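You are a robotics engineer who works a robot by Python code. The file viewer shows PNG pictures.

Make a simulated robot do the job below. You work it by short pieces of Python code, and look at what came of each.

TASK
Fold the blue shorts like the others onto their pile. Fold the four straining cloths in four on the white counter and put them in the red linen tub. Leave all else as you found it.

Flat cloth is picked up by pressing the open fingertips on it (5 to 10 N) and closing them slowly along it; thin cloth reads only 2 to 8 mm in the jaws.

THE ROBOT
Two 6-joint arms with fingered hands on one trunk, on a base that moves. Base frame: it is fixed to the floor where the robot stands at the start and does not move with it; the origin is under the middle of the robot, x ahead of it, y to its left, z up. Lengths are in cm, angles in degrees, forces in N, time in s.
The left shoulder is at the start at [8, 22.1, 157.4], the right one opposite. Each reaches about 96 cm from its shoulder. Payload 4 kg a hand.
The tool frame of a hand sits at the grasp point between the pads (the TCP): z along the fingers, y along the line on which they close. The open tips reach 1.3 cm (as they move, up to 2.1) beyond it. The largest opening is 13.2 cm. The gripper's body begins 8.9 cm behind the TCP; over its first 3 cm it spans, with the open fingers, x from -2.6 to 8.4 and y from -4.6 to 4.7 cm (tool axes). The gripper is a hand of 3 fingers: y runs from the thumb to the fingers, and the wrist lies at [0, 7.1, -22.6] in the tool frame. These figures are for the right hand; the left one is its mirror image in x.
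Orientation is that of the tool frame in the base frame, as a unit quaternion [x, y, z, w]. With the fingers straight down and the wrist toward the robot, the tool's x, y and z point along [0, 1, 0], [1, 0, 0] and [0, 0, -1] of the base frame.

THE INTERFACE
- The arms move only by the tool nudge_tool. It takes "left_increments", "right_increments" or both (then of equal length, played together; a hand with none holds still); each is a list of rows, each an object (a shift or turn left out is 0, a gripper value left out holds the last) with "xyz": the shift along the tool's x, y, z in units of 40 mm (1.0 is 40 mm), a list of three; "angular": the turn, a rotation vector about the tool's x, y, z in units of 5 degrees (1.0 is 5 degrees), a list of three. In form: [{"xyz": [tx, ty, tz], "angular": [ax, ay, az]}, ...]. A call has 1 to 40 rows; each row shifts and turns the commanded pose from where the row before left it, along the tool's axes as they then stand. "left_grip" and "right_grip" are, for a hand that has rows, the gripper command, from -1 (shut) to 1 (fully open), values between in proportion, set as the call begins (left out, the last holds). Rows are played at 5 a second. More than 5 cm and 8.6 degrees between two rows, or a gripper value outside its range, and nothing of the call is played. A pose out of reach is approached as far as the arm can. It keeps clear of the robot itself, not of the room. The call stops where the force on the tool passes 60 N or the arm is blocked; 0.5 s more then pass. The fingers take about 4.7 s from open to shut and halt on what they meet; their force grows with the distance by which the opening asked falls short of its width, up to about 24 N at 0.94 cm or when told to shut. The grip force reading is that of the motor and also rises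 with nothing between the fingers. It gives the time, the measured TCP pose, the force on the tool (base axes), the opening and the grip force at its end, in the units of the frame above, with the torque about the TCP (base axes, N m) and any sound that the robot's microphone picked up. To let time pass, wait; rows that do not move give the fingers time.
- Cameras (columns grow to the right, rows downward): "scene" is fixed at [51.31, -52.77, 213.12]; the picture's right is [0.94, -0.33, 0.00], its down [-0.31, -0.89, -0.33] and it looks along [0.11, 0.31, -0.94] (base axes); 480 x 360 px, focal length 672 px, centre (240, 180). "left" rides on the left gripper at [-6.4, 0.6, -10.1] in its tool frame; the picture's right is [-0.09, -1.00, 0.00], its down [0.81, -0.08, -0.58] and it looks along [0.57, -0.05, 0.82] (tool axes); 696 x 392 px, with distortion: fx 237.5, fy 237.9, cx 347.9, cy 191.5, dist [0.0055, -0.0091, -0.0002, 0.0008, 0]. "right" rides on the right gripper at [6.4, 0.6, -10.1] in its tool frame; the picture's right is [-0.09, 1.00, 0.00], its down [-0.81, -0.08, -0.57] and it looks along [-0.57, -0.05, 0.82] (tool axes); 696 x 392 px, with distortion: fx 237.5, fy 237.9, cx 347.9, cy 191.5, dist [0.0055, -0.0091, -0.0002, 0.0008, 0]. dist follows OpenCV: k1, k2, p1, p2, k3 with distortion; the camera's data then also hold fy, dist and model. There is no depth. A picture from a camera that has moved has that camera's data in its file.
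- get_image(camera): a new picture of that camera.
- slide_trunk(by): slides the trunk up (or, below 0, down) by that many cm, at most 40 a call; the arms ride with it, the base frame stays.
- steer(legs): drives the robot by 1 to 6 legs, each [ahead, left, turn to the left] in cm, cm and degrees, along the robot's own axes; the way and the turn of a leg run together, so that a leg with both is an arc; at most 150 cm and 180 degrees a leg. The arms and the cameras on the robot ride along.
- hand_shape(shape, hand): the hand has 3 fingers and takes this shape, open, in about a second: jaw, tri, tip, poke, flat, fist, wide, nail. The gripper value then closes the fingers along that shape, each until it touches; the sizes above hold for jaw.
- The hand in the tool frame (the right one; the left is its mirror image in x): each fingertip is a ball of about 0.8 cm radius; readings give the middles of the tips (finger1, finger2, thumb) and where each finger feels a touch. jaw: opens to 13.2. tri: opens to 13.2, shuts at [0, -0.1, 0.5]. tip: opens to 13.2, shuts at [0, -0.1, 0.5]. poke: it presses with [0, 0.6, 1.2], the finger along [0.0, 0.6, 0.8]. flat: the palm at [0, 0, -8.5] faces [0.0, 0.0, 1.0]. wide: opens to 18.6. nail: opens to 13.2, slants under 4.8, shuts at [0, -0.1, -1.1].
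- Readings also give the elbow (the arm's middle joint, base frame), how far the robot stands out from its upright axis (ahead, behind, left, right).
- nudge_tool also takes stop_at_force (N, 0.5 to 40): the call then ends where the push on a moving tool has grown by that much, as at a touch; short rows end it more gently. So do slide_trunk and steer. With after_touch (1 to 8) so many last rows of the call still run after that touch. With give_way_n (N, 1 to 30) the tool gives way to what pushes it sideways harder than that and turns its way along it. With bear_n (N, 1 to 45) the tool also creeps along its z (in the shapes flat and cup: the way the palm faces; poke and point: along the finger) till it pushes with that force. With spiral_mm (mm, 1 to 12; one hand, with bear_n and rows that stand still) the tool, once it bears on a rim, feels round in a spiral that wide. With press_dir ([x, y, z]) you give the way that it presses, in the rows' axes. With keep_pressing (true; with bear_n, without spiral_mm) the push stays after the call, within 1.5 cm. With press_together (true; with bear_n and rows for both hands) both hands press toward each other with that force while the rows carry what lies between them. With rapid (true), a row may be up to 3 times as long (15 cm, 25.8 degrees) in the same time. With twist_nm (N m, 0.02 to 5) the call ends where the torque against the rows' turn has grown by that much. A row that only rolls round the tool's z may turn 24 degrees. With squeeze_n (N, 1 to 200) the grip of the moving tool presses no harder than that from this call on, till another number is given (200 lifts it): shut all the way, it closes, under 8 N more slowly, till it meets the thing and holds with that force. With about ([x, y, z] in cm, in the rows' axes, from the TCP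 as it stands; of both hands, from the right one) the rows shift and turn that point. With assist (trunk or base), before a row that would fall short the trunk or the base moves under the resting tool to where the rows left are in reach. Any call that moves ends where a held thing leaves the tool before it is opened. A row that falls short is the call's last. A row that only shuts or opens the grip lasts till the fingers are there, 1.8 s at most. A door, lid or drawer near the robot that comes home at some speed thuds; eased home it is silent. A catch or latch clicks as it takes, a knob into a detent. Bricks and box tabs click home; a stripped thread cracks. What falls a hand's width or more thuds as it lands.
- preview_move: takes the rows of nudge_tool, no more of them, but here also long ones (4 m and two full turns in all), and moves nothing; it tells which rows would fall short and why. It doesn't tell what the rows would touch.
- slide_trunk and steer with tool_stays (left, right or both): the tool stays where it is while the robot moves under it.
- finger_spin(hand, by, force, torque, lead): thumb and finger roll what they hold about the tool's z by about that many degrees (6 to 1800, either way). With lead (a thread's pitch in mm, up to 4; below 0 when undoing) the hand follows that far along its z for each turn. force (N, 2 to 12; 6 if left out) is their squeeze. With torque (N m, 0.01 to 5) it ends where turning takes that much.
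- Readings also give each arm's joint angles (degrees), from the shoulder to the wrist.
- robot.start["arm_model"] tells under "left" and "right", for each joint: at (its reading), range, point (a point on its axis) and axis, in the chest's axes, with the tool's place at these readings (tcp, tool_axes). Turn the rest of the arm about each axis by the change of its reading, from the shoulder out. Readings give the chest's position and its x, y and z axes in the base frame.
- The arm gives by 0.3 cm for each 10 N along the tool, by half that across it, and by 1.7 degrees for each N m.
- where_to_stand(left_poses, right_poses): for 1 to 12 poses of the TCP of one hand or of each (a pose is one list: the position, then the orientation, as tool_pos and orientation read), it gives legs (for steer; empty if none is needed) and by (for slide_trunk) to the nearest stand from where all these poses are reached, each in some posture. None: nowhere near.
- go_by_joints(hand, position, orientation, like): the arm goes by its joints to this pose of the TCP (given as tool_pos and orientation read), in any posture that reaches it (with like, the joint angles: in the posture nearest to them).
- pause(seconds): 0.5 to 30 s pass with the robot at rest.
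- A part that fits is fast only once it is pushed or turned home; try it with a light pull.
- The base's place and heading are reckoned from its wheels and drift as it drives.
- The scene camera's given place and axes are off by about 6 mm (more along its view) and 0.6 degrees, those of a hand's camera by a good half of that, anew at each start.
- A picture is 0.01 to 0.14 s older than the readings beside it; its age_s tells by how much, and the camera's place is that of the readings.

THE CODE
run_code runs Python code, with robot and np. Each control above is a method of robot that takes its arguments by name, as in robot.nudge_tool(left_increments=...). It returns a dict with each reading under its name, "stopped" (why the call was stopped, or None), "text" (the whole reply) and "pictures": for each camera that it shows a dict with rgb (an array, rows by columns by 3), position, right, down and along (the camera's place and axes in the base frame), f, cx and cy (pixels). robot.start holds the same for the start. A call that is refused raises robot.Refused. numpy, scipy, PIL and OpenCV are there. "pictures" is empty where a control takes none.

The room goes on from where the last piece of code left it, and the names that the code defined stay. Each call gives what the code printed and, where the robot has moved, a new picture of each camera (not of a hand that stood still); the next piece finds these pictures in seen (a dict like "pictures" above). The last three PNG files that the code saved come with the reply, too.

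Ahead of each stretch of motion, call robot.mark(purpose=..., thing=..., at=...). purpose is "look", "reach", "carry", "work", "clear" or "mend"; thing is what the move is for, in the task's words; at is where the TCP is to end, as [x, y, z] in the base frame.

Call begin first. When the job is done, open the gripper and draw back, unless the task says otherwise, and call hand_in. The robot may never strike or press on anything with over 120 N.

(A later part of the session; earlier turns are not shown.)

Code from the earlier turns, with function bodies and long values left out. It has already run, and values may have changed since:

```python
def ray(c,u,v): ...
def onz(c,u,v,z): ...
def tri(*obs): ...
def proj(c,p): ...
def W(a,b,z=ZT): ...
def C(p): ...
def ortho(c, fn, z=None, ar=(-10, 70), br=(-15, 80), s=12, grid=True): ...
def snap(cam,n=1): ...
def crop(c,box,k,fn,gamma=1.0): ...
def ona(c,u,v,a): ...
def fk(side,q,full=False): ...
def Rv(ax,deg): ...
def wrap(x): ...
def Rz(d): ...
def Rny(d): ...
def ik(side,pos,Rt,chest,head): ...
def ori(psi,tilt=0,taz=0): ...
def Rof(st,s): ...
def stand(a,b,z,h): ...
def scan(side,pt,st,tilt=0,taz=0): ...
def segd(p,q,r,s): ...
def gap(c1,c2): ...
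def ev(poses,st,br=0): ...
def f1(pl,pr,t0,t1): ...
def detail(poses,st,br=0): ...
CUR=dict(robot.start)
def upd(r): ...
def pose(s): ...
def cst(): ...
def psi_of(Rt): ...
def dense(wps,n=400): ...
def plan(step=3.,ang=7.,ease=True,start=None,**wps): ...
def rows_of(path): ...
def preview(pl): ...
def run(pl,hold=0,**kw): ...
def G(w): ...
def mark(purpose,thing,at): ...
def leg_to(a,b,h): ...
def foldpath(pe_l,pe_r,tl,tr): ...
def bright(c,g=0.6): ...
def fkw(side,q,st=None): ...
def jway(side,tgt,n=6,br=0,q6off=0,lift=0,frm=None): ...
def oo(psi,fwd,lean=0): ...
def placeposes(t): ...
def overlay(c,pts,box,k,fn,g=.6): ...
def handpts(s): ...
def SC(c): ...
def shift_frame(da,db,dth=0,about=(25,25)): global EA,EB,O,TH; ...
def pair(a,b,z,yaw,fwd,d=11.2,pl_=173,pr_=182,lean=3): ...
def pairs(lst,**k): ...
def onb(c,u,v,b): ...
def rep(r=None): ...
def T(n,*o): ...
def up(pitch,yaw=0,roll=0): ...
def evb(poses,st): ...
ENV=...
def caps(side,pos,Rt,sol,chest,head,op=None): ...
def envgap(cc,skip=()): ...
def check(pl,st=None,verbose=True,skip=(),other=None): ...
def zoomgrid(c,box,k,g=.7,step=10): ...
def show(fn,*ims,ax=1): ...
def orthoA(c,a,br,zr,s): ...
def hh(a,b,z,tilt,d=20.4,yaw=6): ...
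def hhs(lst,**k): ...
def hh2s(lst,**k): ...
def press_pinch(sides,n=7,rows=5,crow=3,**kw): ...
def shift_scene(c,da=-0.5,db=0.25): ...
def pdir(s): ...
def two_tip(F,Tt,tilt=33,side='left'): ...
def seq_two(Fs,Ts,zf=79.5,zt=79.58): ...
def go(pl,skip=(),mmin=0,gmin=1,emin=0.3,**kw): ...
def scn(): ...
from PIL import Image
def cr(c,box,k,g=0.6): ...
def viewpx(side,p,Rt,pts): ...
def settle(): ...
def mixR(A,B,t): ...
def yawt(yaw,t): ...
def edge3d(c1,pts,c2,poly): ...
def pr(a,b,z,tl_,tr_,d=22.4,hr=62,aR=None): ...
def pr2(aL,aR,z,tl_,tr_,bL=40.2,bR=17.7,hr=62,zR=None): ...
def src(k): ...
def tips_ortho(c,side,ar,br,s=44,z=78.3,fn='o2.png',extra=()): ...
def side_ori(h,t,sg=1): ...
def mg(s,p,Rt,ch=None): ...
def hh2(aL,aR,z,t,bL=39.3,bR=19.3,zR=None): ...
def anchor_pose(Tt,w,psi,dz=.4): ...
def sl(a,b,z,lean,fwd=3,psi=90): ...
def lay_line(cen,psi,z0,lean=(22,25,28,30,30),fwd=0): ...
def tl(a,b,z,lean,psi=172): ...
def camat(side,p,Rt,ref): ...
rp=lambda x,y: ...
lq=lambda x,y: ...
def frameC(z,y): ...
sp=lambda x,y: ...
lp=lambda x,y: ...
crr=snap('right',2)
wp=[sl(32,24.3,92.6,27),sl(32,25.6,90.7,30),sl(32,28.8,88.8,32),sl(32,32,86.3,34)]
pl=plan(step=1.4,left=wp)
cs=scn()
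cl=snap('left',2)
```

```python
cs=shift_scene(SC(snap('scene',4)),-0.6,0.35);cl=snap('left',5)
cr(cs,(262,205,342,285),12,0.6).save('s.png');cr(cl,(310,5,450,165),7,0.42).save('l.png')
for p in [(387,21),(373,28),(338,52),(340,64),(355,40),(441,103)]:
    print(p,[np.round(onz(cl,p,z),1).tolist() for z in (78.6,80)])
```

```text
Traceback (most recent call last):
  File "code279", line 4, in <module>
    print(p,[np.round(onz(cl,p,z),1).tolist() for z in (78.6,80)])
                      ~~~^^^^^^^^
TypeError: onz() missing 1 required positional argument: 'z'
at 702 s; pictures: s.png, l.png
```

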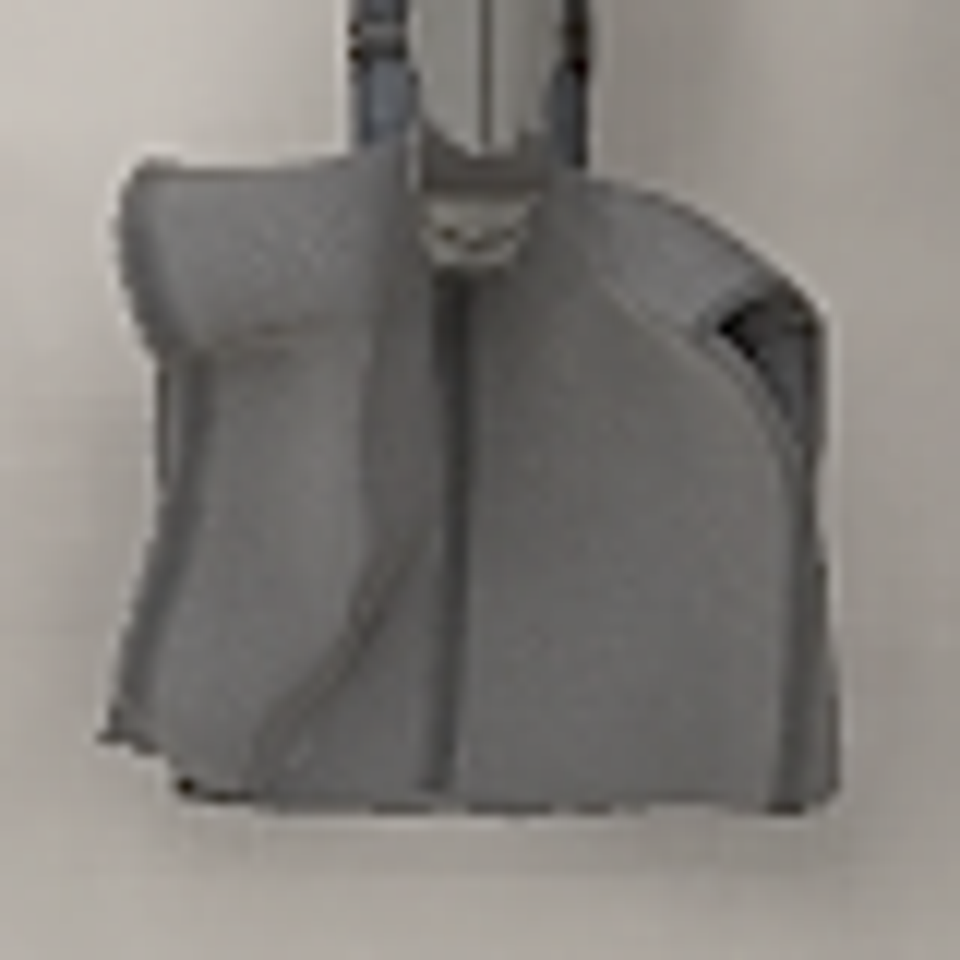

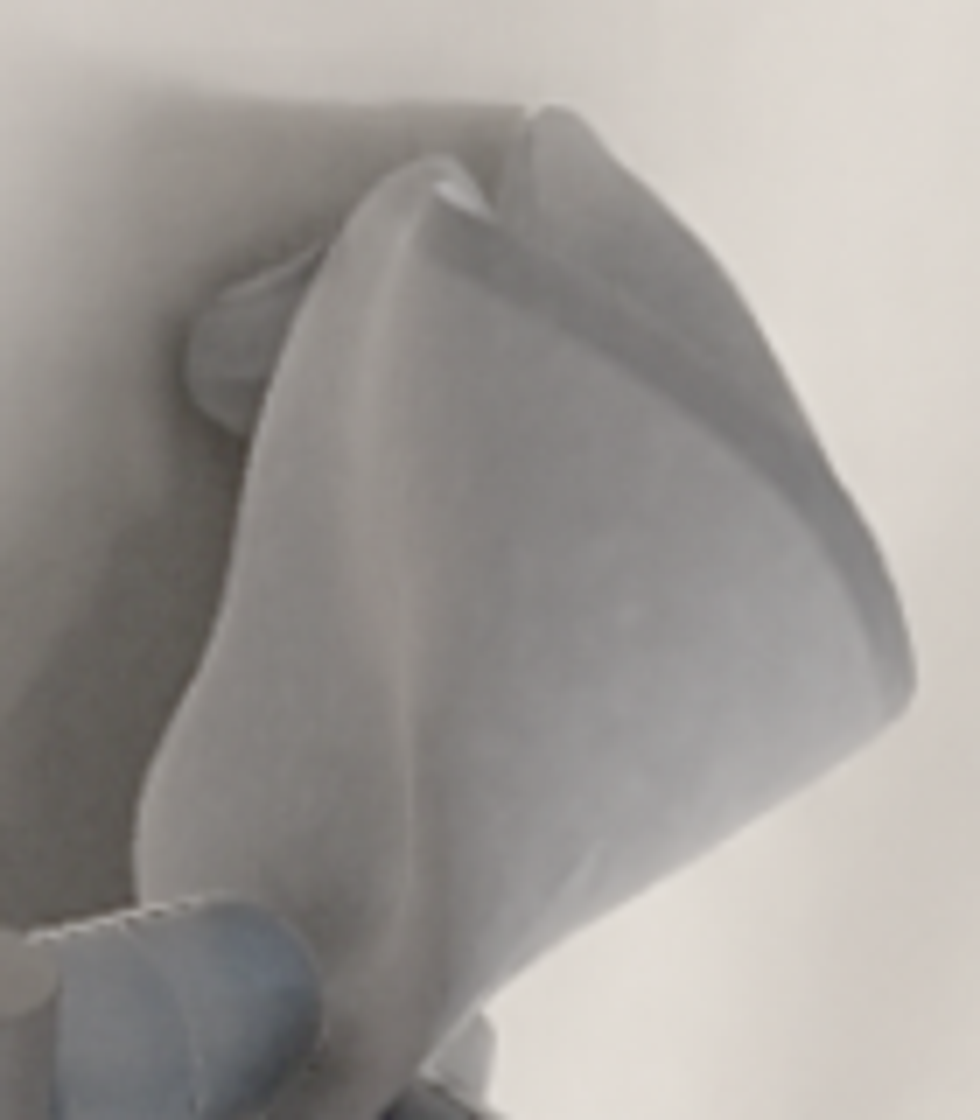

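```python
for p in [(388,21),(385,22),(372,28),(337,55),(343,66),(355,40),(441,103),(343,70)]:
    print(p,[np.round(onz(cl,p[0],p[1],z),1).tolist() for z in (78.6,80,82,85)])
def sp(x,y): return (262+x/12-0.5,205+y/12-0.5)
for p in [(835,800),(822,320),(720,325),(760,290),(180,790),(105,738),(130,180),(440,790)]:
    u=sp(*p);print(p,[np.round(onz(cs,u[0],u[1],z),1).tolist() for z in (78.6,80,82,85)])
print(C(np.array(cl['position'])))
```

```text
(388, 21) [[79.0, -31.2, 78.6], [79.3, -29.9, 80.0], [79.8, -28.2, 82.0], [80.5, -25.6, 85.0]]
(385, 22) [[79.0, -30.9, 78.6], [79.3, -29.7, 80.0], [79.8, -28.0, 82.0], [80.5, -25.5, 85.0]]
(372, 28) [[79.0, -29.6, 78.6], [79.3, -28.6, 80.0], [79.8, -27.0, 82.0], [80.5, -24.7, 85.0]]
(337, 55) [[78.3, -26.4, 78.6], [78.7, -25.6, 80.0], [79.3, -24.5, 82.0], [80.1, -22.8, 85.0]]
(343, 66) [[77.5, -26.7, 78.6], [78.0, -25.8, 80.0], [78.6, -24.7, 82.0], [79.6, -22.9, 85.0]]
(355, 40) [[78.7, -28.0, 78.6], [79.1, -27.1, 80.0], [79.6, -25.8, 82.0], [80.3, -23.8, 85.0]]
(441, 103) [[70.0, -37.3, 78.6], [71.1, -35.6, 80.0], [72.7, -33.1, 82.0], [75.1, -29.3, 85.0]]
(343, 70) [[77.3, -26.6, 78.6], [77.8, -25.8, 80.0], [78.4, -24.6, 82.0], [79.5, -22.9, 85.0]]
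(835, 800) [[78.1, -31.5, 78.6], [77.8, -31.7, 80.0], [77.4, -32.0, 82.0], [76.8, -32.5, 85.0]]
(822, 320) [[81.0, -23.7, 78.6], [80.7, -24.0, 80.0], [80.2, -24.4, 82.0], [79.6, -25.0, 85.0]]
(720, 325) [[79.3, -23.2, 78.6], [79.0, -23.5, 80.0], [78.6, -23.9, 82.0], [78.0, -24.5, 85.0]]
(760, 290) [[80.2, -22.9, 78.6], [79.9, -23.1, 80.0], [79.5, -23.6, 82.0], [78.8, -24.2, 85.0]]
(180, 790) [[67.7, -27.8, 78.6], [67.6, -28.0, 80.0], [67.3, -28.3, 82.0], [67.0, -28.9, 85.0]]
(105, 738) [[66.8, -26.5, 78.6], [66.7, -26.8, 80.0], [66.4, -27.1, 82.0], [66.1, -27.7, 85.0]]
(130, 180) [[70.6, -17.4, 78.6], [70.4, -17.8, 80.0], [70.1, -18.3, 82.0], [69.7, -19.1, 85.0]]
(440, 790) [[71.9, -29.2, 78.6], [71.7, -29.4, 80.0], [71.4, -29.8, 82.0], [70.9, -30.2, 85.0]]
[38.08 38.2  94.6 ]
at 702 s; pictures: none, as the robot has not moved
```

```python
for p in [(388,21),(385,22),(372,28),(337,55),(343,66),(355,40),(441,103),(343,70)]:
    print(p,[np.round(C(onz(cl,p[0],p[1],z)),1).tolist() for z in (78.6,80,82,85)])
for p in [(835,800),(822,320),(720,325),(760,290),(180,790),(105,738),(130,180),(440,790)]:
    u=sp(*p);print(p,[np.round(C(onz(cs,u[0],u[1],z)),1).tolist() for z in (78.6,80,82,85)])
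```

```text
(388, 21) [[39.4, 23.9, 78.6], [39.3, 25.2, 80.0], [39.1, 27.0, 82.0], [38.9, 29.6, 85.0]]
(385, 22) [[39.3, 24.2, 78.6], [39.2, 25.4, 80.0], [39.0, 27.2, 82.0], [38.8, 29.8, 85.0]]
(372, 28) [[38.9, 25.4, 78.6], [38.8, 26.5, 80.0], [38.7, 28.1, 82.0], [38.6, 30.5, 85.0]]
(337, 55) [[37.1, 28.2, 78.6], [37.2, 29.1, 80.0], [37.3, 30.3, 82.0], [37.5, 32.2, 85.0]]
(343, 66) [[36.5, 27.7, 78.6], [36.6, 28.6, 80.0], [36.8, 29.9, 82.0], [37.1, 31.9, 85.0]]
(355, 40) [[38.1, 26.8, 78.6], [38.1, 27.8, 80.0], [38.1, 29.2, 82.0], [38.1, 31.3, 85.0]]
(441, 103) [[33.1, 15.0, 78.6], [33.5, 17.1, 80.0], [34.1, 20.0, 82.0], [35.1, 24.3, 85.0]]
(343, 70) [[36.2, 27.6, 78.6], [36.4, 28.6, 80.0], [36.6, 29.9, 82.0], [36.9, 31.9, 85.0]]
(835, 800) [[38.7, 23.3, 78.6], [38.5, 23.0, 80.0], [38.2, 22.6, 82.0], [37.8, 21.9, 85.0]]
(822, 320) [[38.7, 31.6, 78.6], [38.5, 31.3, 80.0], [38.2, 30.7, 82.0], [37.8, 29.9, 85.0]]
(720, 325) [[36.9, 31.5, 78.6], [36.7, 31.1, 80.0], [36.5, 30.6, 82.0], [36.1, 29.8, 85.0]]
(760, 290) [[37.6, 32.1, 78.6], [37.4, 31.8, 80.0], [37.2, 31.2, 82.0], [36.8, 30.4, 85.0]]
(180, 790) [[27.6, 23.2, 78.6], [27.6, 22.9, 80.0], [27.5, 22.5, 82.0], [27.3, 21.9, 85.0]]
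(105, 738) [[26.4, 24.1, 78.6], [26.3, 23.8, 80.0], [26.2, 23.4, 82.0], [26.1, 22.7, 85.0]]
(130, 180) [[26.8, 33.9, 78.6], [26.7, 33.5, 80.0], [26.6, 32.9, 82.0], [26.5, 32.1, 85.0]]
(440, 790) [[32.0, 23.3, 78.6], [31.9, 23.0, 80.0], [31.7, 22.6, 82.0], [31.5, 22.0, 85.0]]
at 702 s; pictures: none, as the robot has not moved
```

```python
wp=[sl(32,35.4,84.2,36),sl(32,37.0,82.4,37),sl(32,37.6,81.1,38)]
pl=plan(step=1.4,left=wp)
mark('work','grey straining cloth: second fold on the counter',wp[-1][0])
r=go(pl,hold=2)
cs=shift_scene(SC(snap('scene',3)),-0.6,0.35);cl=snap('left',4)
cr(cs,(262,180,342,260),12,0.6).save('s.png');cr(cl,(260,20,500,260),4,0.42).save('l.png')
```

```text
rows 7 margin {'left': (28.1, 7, 'j5')} jump {'left': 4} gap (26.7, 0) unreach [] 
   env {'left': (0.9, 'table', 5, 7)} qend {'left': [0, 31, 0, 43, 79, -86, 72]}
l C [31.96 37.63 81.14] psi 88 z [ 0.04 -0.61 -0.79] F [ 1.2 -0.3 -0.3] w 0.0 gf 14.0 q [0.1, 29.9, 0.0, 46.3, 78.2, -86.5, 73.5]
r C [16.    5.05 95.  ] psi -0 z [ 0.9   0.   -0.44] F [ 0.1 -0.5 -0.9] w 5.97 gf 0.0 q [19.8, -20.2, 0.0, 134.6, 8.1, -91.9, -18.1]
t 703.7 chest [-30.93  35.05 137.24] head 0.1
at 705 s; pictures: scene, left, s.png, l.png
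```

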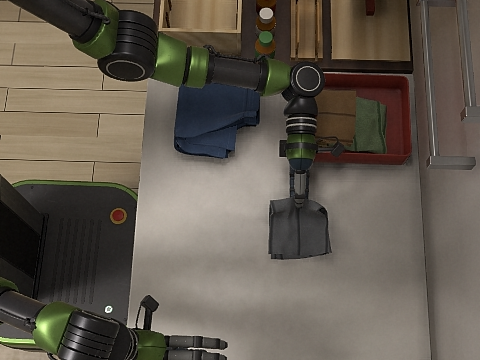

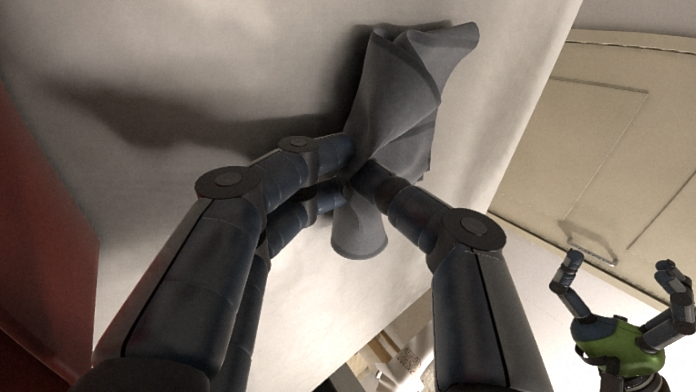

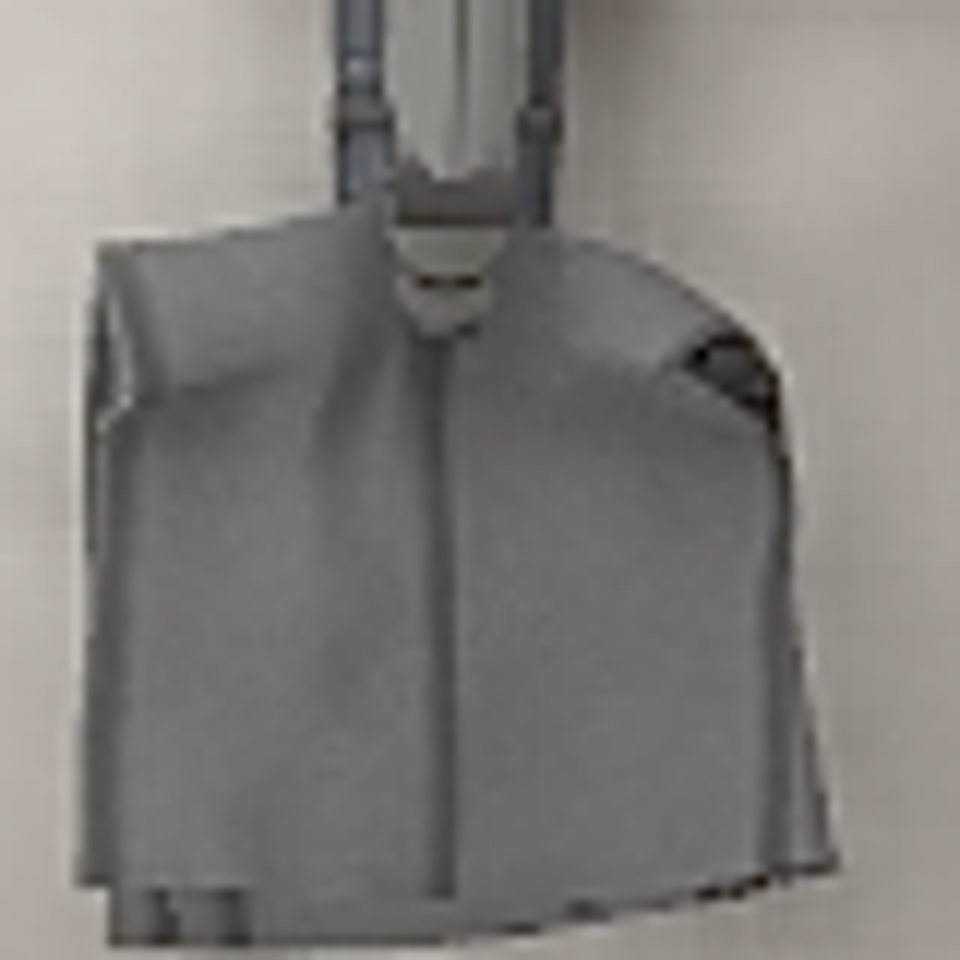

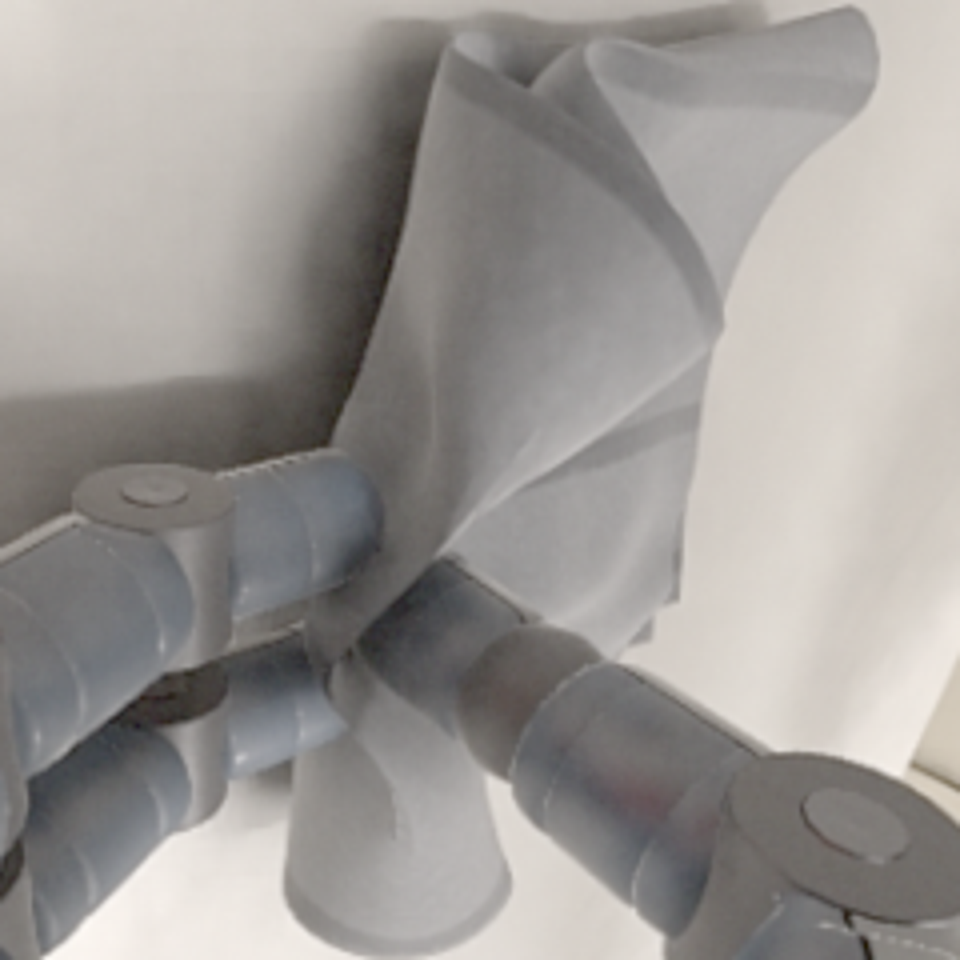

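```python
cl=snap('left',8)
im=cl['rgb'][10:120,345:490].astype(float)
im=np.clip((im-im.min())/(170-im.min()),0,1)**0.55*255
Image.fromarray(im.astype(np.uint8)).resize((145*9,110*9),Image.BICUBIC).save('l.png')
cs=shift_scene(SC(snap('scene',4)),-0.6,0.35)
ortho(cs,'s.png',z=79.3,ar=(22,44),br=(21,43),s=45)
def lp_(x,y): return (260+x/4-0.5,20+y/4-0.5)
for p in [(860,10),(875,70),(590,50),(460,40),(722,325),(530,88),(760,10)]:
    u=lp_(*p);print(p,[np.round(C(onz(cl,u[0],u[1],z)),1).tolist() for z in (78.4,79.5,81,83)])
def sp(x,y): return (262+x/12-0.5,180+y/12-0.5)
for p in [(838,868),(780,380),(680,365),(730,335),(780,435),(110,945),(80,885),(100,245)]:
    u=sp(*p);print(p,[np.round(C(onz(cs,u[0],u[1],z)),1).tolist() for z in (78.4,79.5,81,83)])
```

```text
(860, 10) [[39.5, 24.7, 78.4], [39.4, 26.7, 79.5], [39.1, 29.5, 81.0], [38.9, 33.2, 83.0]]
(875, 70) [[38.7, 23.6, 78.4], [38.6, 25.7, 79.5], [38.5, 28.6, 81.0], [38.4, 32.5, 83.0]]
(590, 50) [[38.5, 31.7, 78.4], [38.5, 33.0, 79.5], [38.4, 34.8, 81.0], [38.3, 37.2, 83.0]]
(460, 40) [[38.5, 34.3, 78.4], [38.4, 35.3, 79.5], [38.4, 36.7, 81.0], [38.3, 38.6, 83.0]]
(722, 325) [[34.4, 26.5, 78.4], [34.7, 28.4, 79.5], [35.3, 30.9, 81.0], [36.0, 34.2, 83.0]]
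(530, 88) [[38.0, 32.9, 78.4], [38.0, 34.0, 79.5], [38.0, 35.7, 81.0], [38.0, 37.8, 83.0]]
(760, 10) [[39.3, 27.8, 78.4], [39.1, 29.5, 79.5], [39.0, 31.8, 81.0], [38.7, 34.9, 83.0]]
(838, 868) [[38.9, 27.3, 78.4], [38.7, 27.1, 79.5], [38.5, 26.7, 81.0], [38.2, 26.2, 83.0]]
(780, 380) [[38.1, 36.0, 78.4], [37.9, 35.7, 79.5], [37.7, 35.2, 81.0], [37.5, 34.6, 83.0]]
(680, 365) [[36.3, 36.2, 78.4], [36.2, 35.9, 79.5], [36.0, 35.4, 81.0], [35.8, 34.8, 83.0]]
(730, 335) [[37.2, 36.8, 78.4], [37.1, 36.4, 79.5], [36.9, 36.0, 81.0], [36.7, 35.4, 83.0]]
(780, 435) [[38.1, 35.0, 78.4], [37.9, 34.7, 79.5], [37.7, 34.2, 81.0], [37.5, 33.6, 83.0]]
(110, 945) [[26.5, 25.7, 78.4], [26.4, 25.5, 79.5], [26.3, 25.2, 81.0], [26.3, 24.7, 83.0]]
(80, 885) [[25.9, 26.8, 78.4], [25.9, 26.5, 79.5], [25.8, 26.2, 81.0], [25.8, 25.7, 83.0]]
(100, 245) [[26.2, 38.2, 78.4], [26.2, 37.9, 79.5], [26.1, 37.4, 81.0], [26.0, 36.8, 83.0]]
at 710 s; pictures: l.png, s.png
```

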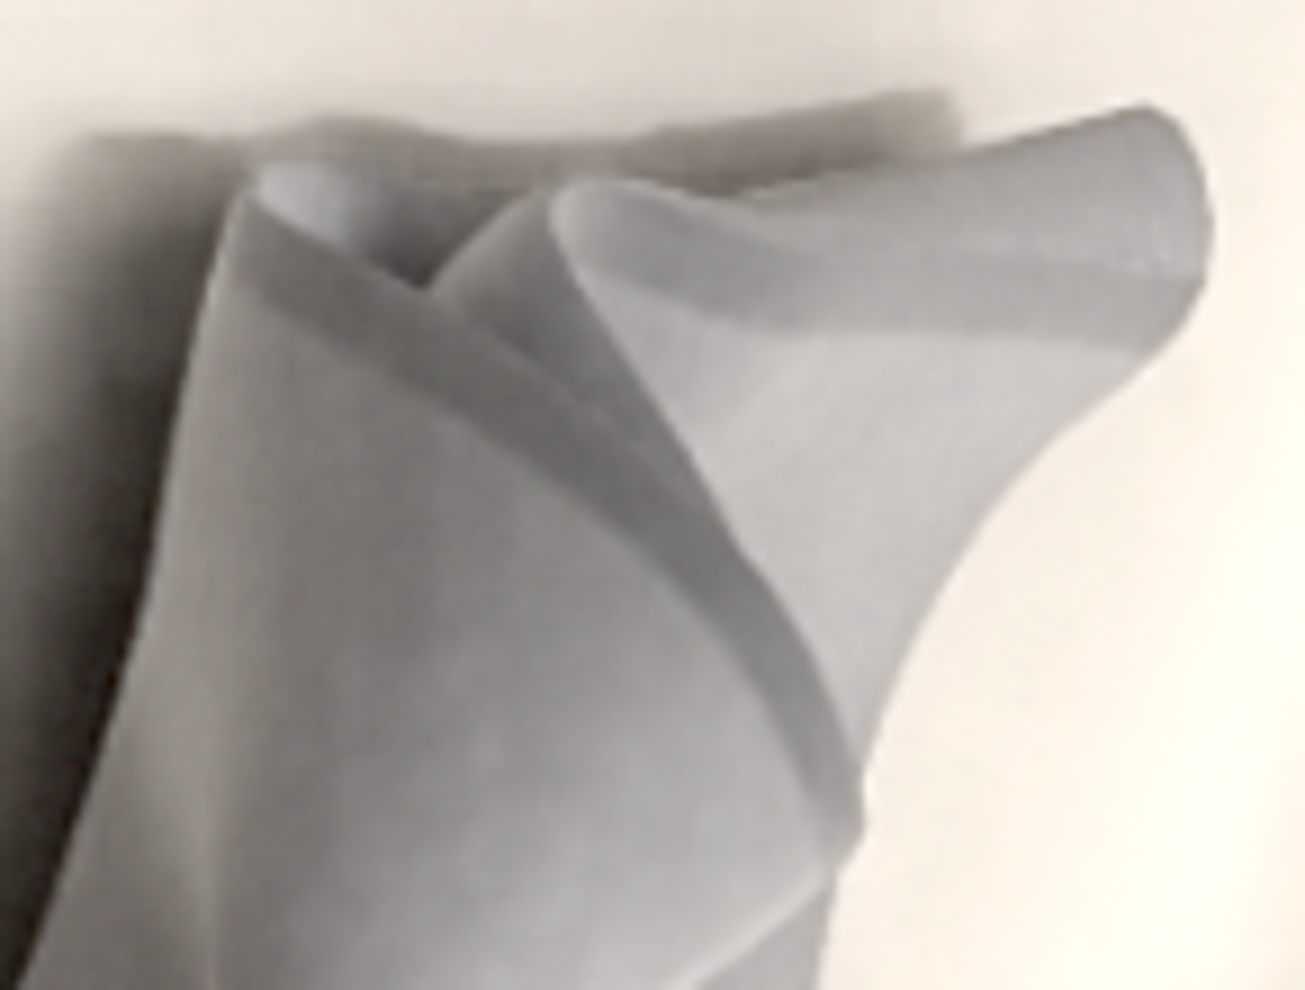

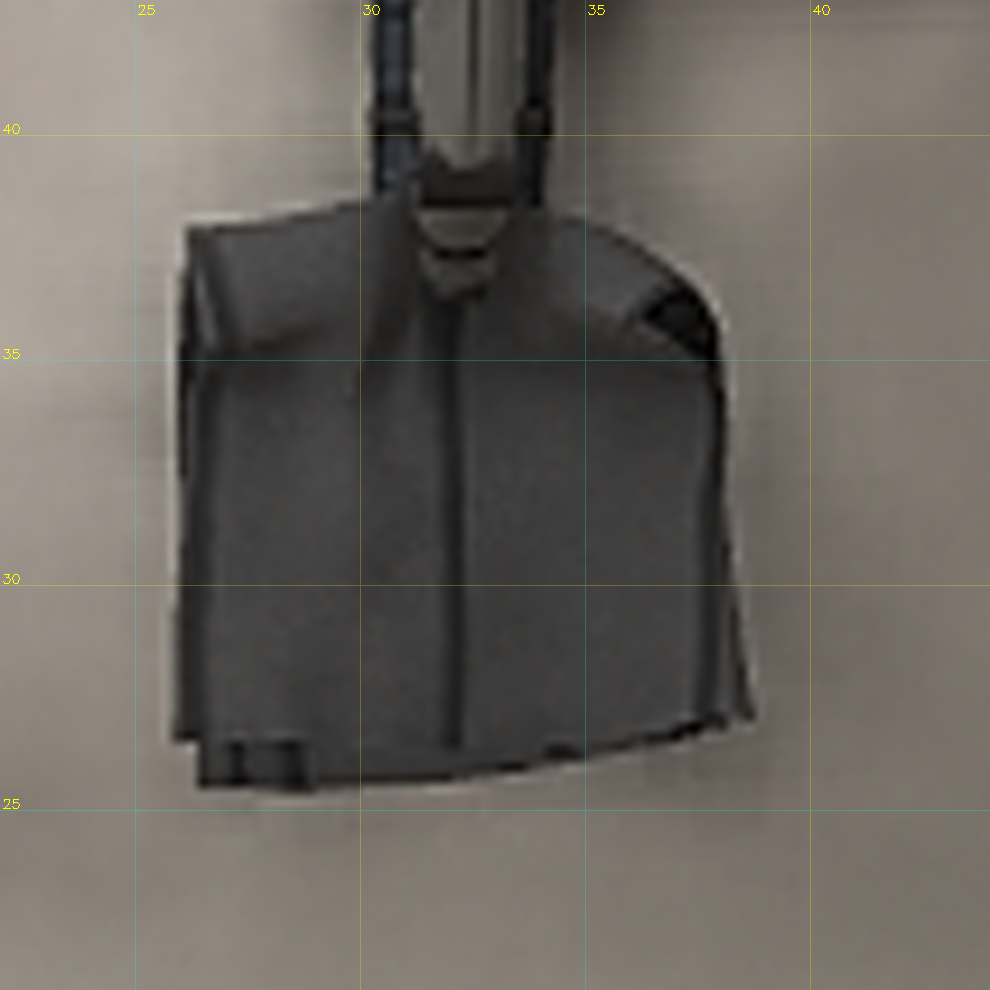

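```python
carry=[sl(33.5,36.4,85.3,35),tl(35.5,36.5,92.3,27,98),tl(39.5,45.5,98,23,133),tl(45.5,53,98.2,24,158),tl(49.3,55.4,96.6,26,167)]
pl=plan(step=2.6,ang=6,left=carry);check(pl)
layp=[tl(49.6,55.6,94,28,168),tl(48,56,92,30,169),tl(45.5,56.5,89.6,32,169),tl(42.2,57.1,87.6,34,169),tl(40.6,57.4,86.4,35,169),tl(40,57.5,85.7,36,169)]
pl2=plan(step=1.4,left=layp,start={'left':carry[-1]});check(pl2)
for p in carry+layp:
    so=ik('left',p[0],p[1],*cst());print(np.round(C(p[0]),1),[(np.round(x[0]).astype(int).tolist(),round(float(x[1]),1)) for x in so][:2],envgap(caps('left',p[0],p[1],so[0],*cst()),()) if so else None)
```

```text
rows 18 margin {'left': (13.0, 18, 'j6')} jump {'left': 8} gap (31.0, 4) unreach [] 
   env {'left': (1.6, 'rail1', 8, 18)} qend {'left': [2, 32, 0, 75, 20, -43, 159]}
rows 13 margin {'left': (13.5, 1, 'j6')} jump {'left': 3} gap (31.9, 13) unreach [] 
   env {'left': (1.9, 'rail1', 8, 1)} qend {'left': [5, 10, 0, 84, 41, -24, 137]}
[33.5 36.4 85.3] [([-2, 31, 0, 53, 76, -85, 82], 29.5), ([-2, 31, 0, 53, -104, 85, -98], 29.5)] (4.2, 'tubR', 4)
[35.5 36.5 92.3] [([-5, 31, 0, 69, 65, -83, 104], 32.5), ([-5, 31, 0, 69, -115, 83, -76], 32.5)] (9.2, 'rail1', 3)
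[39.5 45.5 98. ] [([-1, 26, 0, 89, 44, -68, 135], 37.3), ([-1, 26, 0, 89, -136, 68, -45], 28.1)] (8.8, 'rail1', 3)
[45.5 53.  98.2] [([1, 29, 0, 84, 27, -53, 153], 19.5), ([1, 29, 0, 84, -153, 53, -27], 10.7)] (3.7, 'rail1', 8)
[49.3 55.4 96.6] [([2, 32, 0, 75, 20, -43, 159], 13.0), ([2, 32, 0, 75, -160, 43, -21], 4.0)] (1.6, 'rail1', 8)
[49.6 55.6 94. ] [([2, 31, 0, 72, 22, -37, 157], 15.0), ([2, 31, 0, 72, -158, 37, -23], 5.8)] (3.2, 'rail1', 8)
[48. 56. 92.] [([2, 26, 0, 74, 23, -33, 156], 16.2), ([2, 26, 0, 74, -157, 33, -24], 7.1)] (5.9, 'rail1', 8)
[45.5 56.5 89.6] [([3, 21, 0, 77, 28, -30, 151], 20.8), ([3, 21, 0, 77, -152, 30, -29], 11.6)] (7.2, 'stuff', 3)
[42.2 57.1 87.6] [([4, 15, 0, 82, 33, -27, 146], 26.4), ([4, 15, 0, 82, -147, 27, -34], 17.2)] (5.3, 'stuff', 3)
[40.6 57.4 86.4] [([4, 12, 0, 84, 37, -25, 141], 30.6), ([4, 12, 0, 84, -143, 25, -39], 21.3)] (4.2, 'tubN', 4)
[40.  57.5 85.7] [([5, 10, 0, 84, 41, -24, 137], 32.4), ([5, 10, 0, 84, -139, 24, -43], 25.2)] (3.2, 'tubN', 4)
at 710 s; pictures: none, as the robot has not moved
```

```python
carry=[sl(33.5,36.4,85.3,35),tl(35.5,36.5,92.3,28,98),tl(39.5,45.5,98,25,133),tl(44.8,52.8,98.3,27,158),tl(48.4,55.3,96.6,29,167)]
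pl=plan(step=2.4,ang=5.5,left=carry)
mark('carry','folded grey straining cloth to the red linen tub',carry[-1][0])
r=go(pl,hold=3,emin=2)
cs=shift_scene(SC(snap('scene',3)),-0.6,0.35);cl=snap('left',4)
cr(cs,(290,45,430,185),7,0.6).save('s.png');cr(cl,(130,0,570,300),3,0.5).save('l.png')
```

```text
rows 20 margin {'left': (14.1, 20, 'j6')} jump {'left': 7} gap (31.0, 4) unreach [] 
   env {'left': (2.0, 'table', 5, 1)} qend {'left': [2, 29, 0, 78, 22, -41, 158]}
l C [48.49 55.37 96.5 ] psi 167 z [ 0.47 -0.11 -0.87] F [-1.1  1.1 -0.3] w 0.0 gf 14.2 q [2.5, 28.2, 0.0, 79.7, 22.1, -41.7, 157.7]
r C [15.99  5.07 95.  ] psi -0 z [ 0.9   0.   -0.44] F [ 0.3 -0.4 -0.8] w 5.97 gf 0.0 q [19.8, -20.2, 0.0, 134.6, 8.1, -91.9, -18.1]
t 715.1 chest [-30.92  35.06 137.24] head 0.1
at 715 s; pictures: scene, left, s.png, l.png
```

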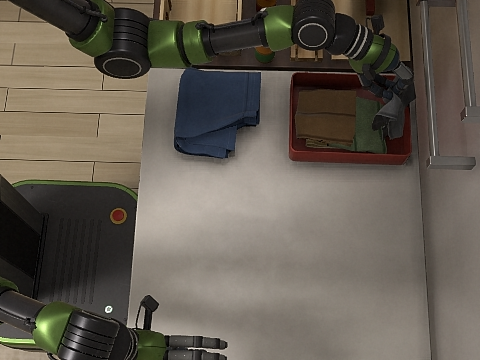

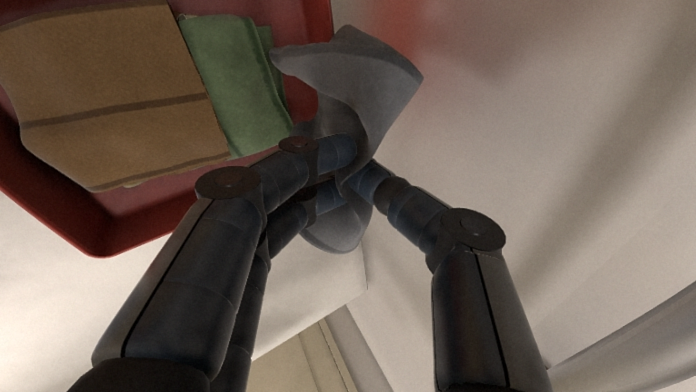

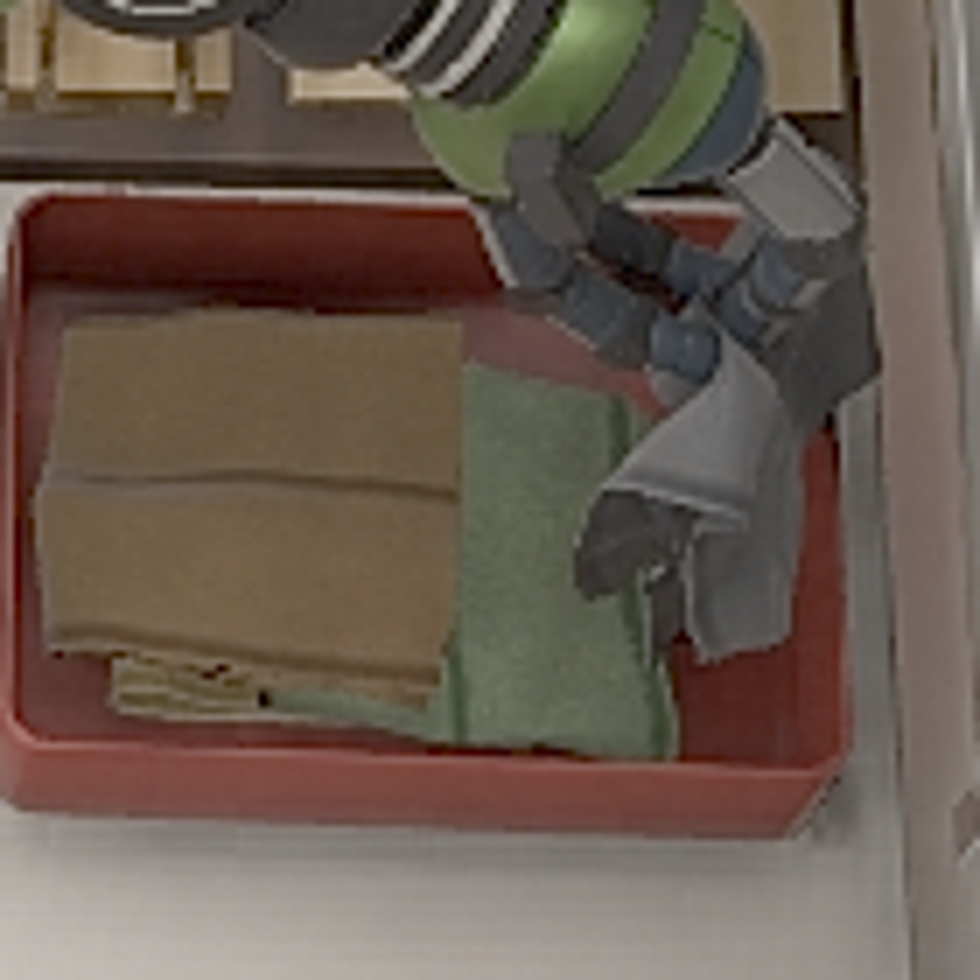

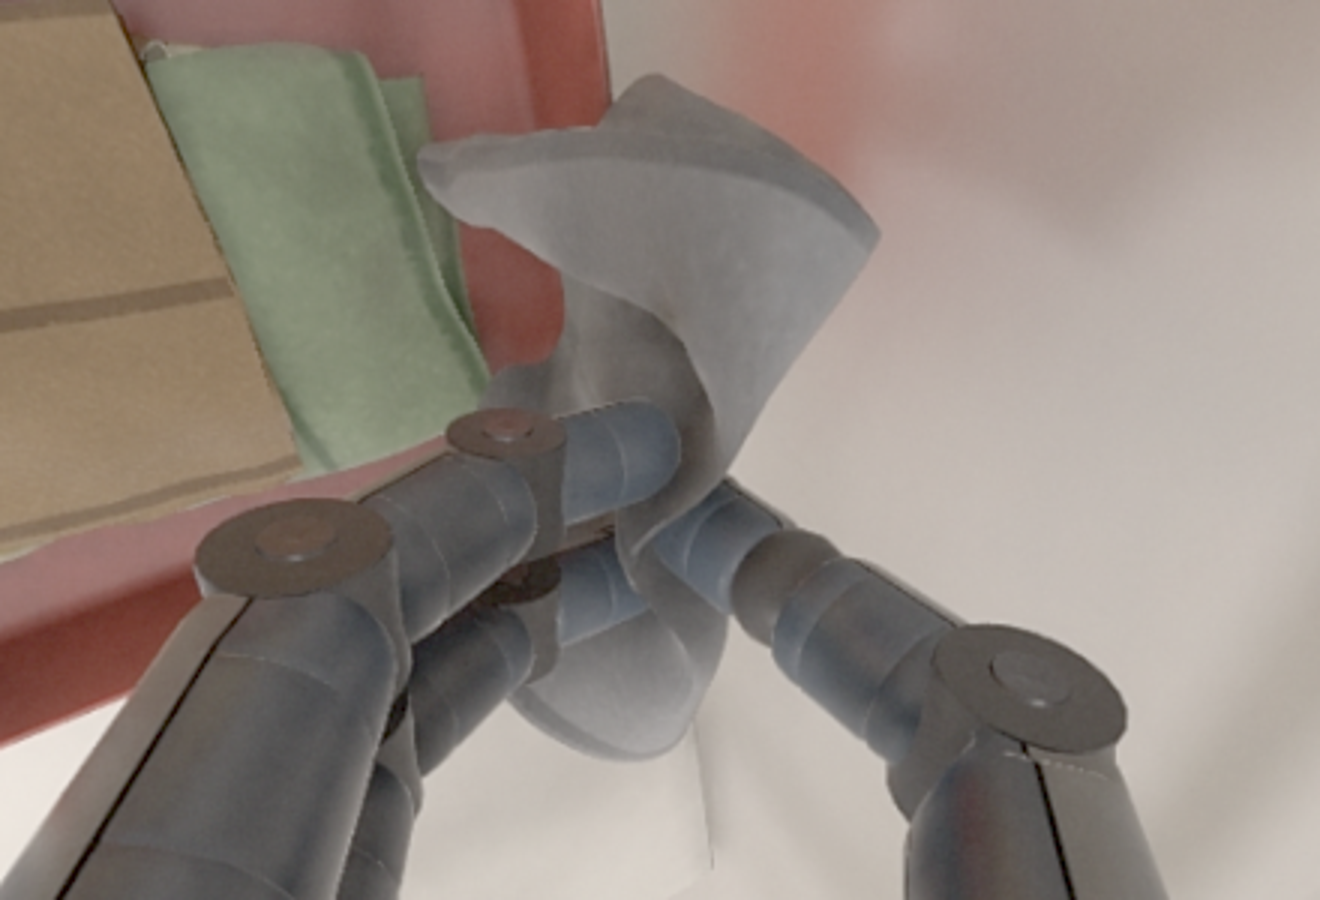

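```python
cl=snap('left',6);cs=shift_scene(SC(snap('scene',4)),-0.6,0.35)
cr(cl,(240,0,440,270),4,0.45).save('l.png');cr(cs,(355,65,435,160),10,0.55).save('s.png')
tcp=C(pose('left')[0]);print(tcp,C(np.array(cl['position'])))
for nm,p in dict(under=(270,52),top=(348,25),foldend=(423,78),ridge=(316,110),hemside=(294,128)).items():
    print(nm,[(np.round(C(onz(cl,p[0],p[1],z)),1).tolist(),round(float(np.linalg.norm(C(onz(cl,p[0],p[1],z))-tcp)),1)) for z in ((84,85,86,87) if nm!='foldend' else (93,94,95,96))])
```

```text
[48.49 55.37 96.5 ] [ 44.71  62.97 105.  ]
under [([49.1, 59.5, 84.0], 13.2), ([48.9, 59.7, 85.0], 12.3), ([48.7, 59.8, 86.0], 11.4), ([48.5, 60.0, 87.0], 10.6)]
top [([56.0, 60.2, 84.0], 15.4), ([55.5, 60.3, 85.0], 14.3), ([55.0, 60.4, 86.0], 13.3), ([54.4, 60.6, 87.0], 12.3)]
foldend [([56.2, 57.8, 93.0], 8.8), ([55.3, 58.2, 94.0], 7.8), ([54.3, 58.7, 95.0], 6.9), ([53.4, 59.1, 96.0], 6.1)]
ridge [([51.8, 54.2, 84.0], 13.0), ([51.5, 54.6, 85.0], 11.9), ([51.2, 55.0, 86.0], 10.8), ([50.8, 55.4, 87.0], 9.8)]
hemside [([49.4, 53.2, 84.0], 12.7), ([49.1, 53.6, 85.0], 11.6), ([48.9, 54.1, 86.0], 10.6), ([48.7, 54.6, 87.0], 9.5)]
at 715 s; pictures: l.png, s.png
```

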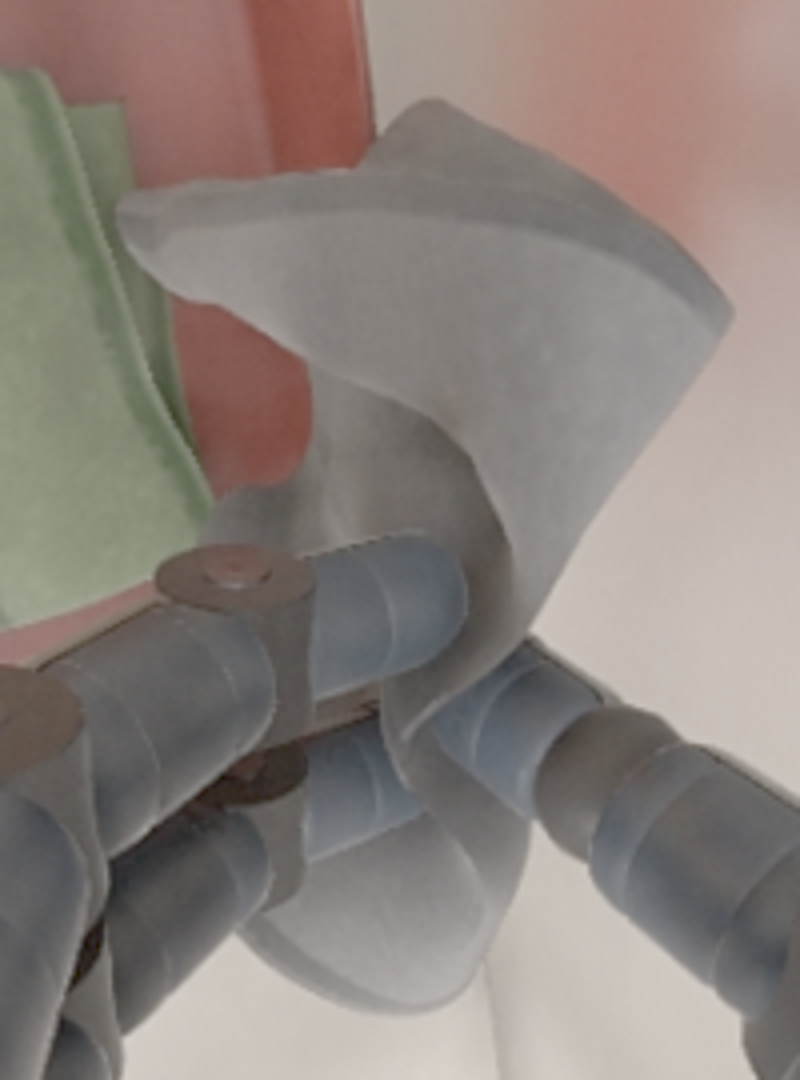

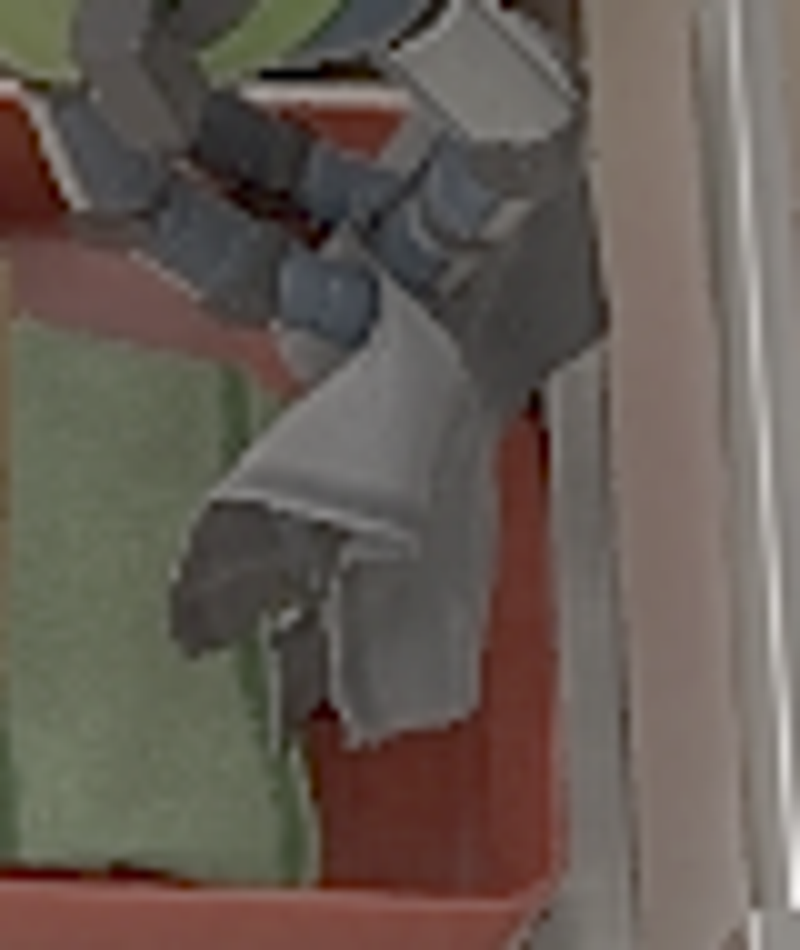

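```python
cr(cl,(0,0,300,260),4,0.5).save('l.png');cr(cs,(290,70,400,165),10,0.55).save('s.png')
```

```text
at 715 s; pictures: l.png, s.png
```

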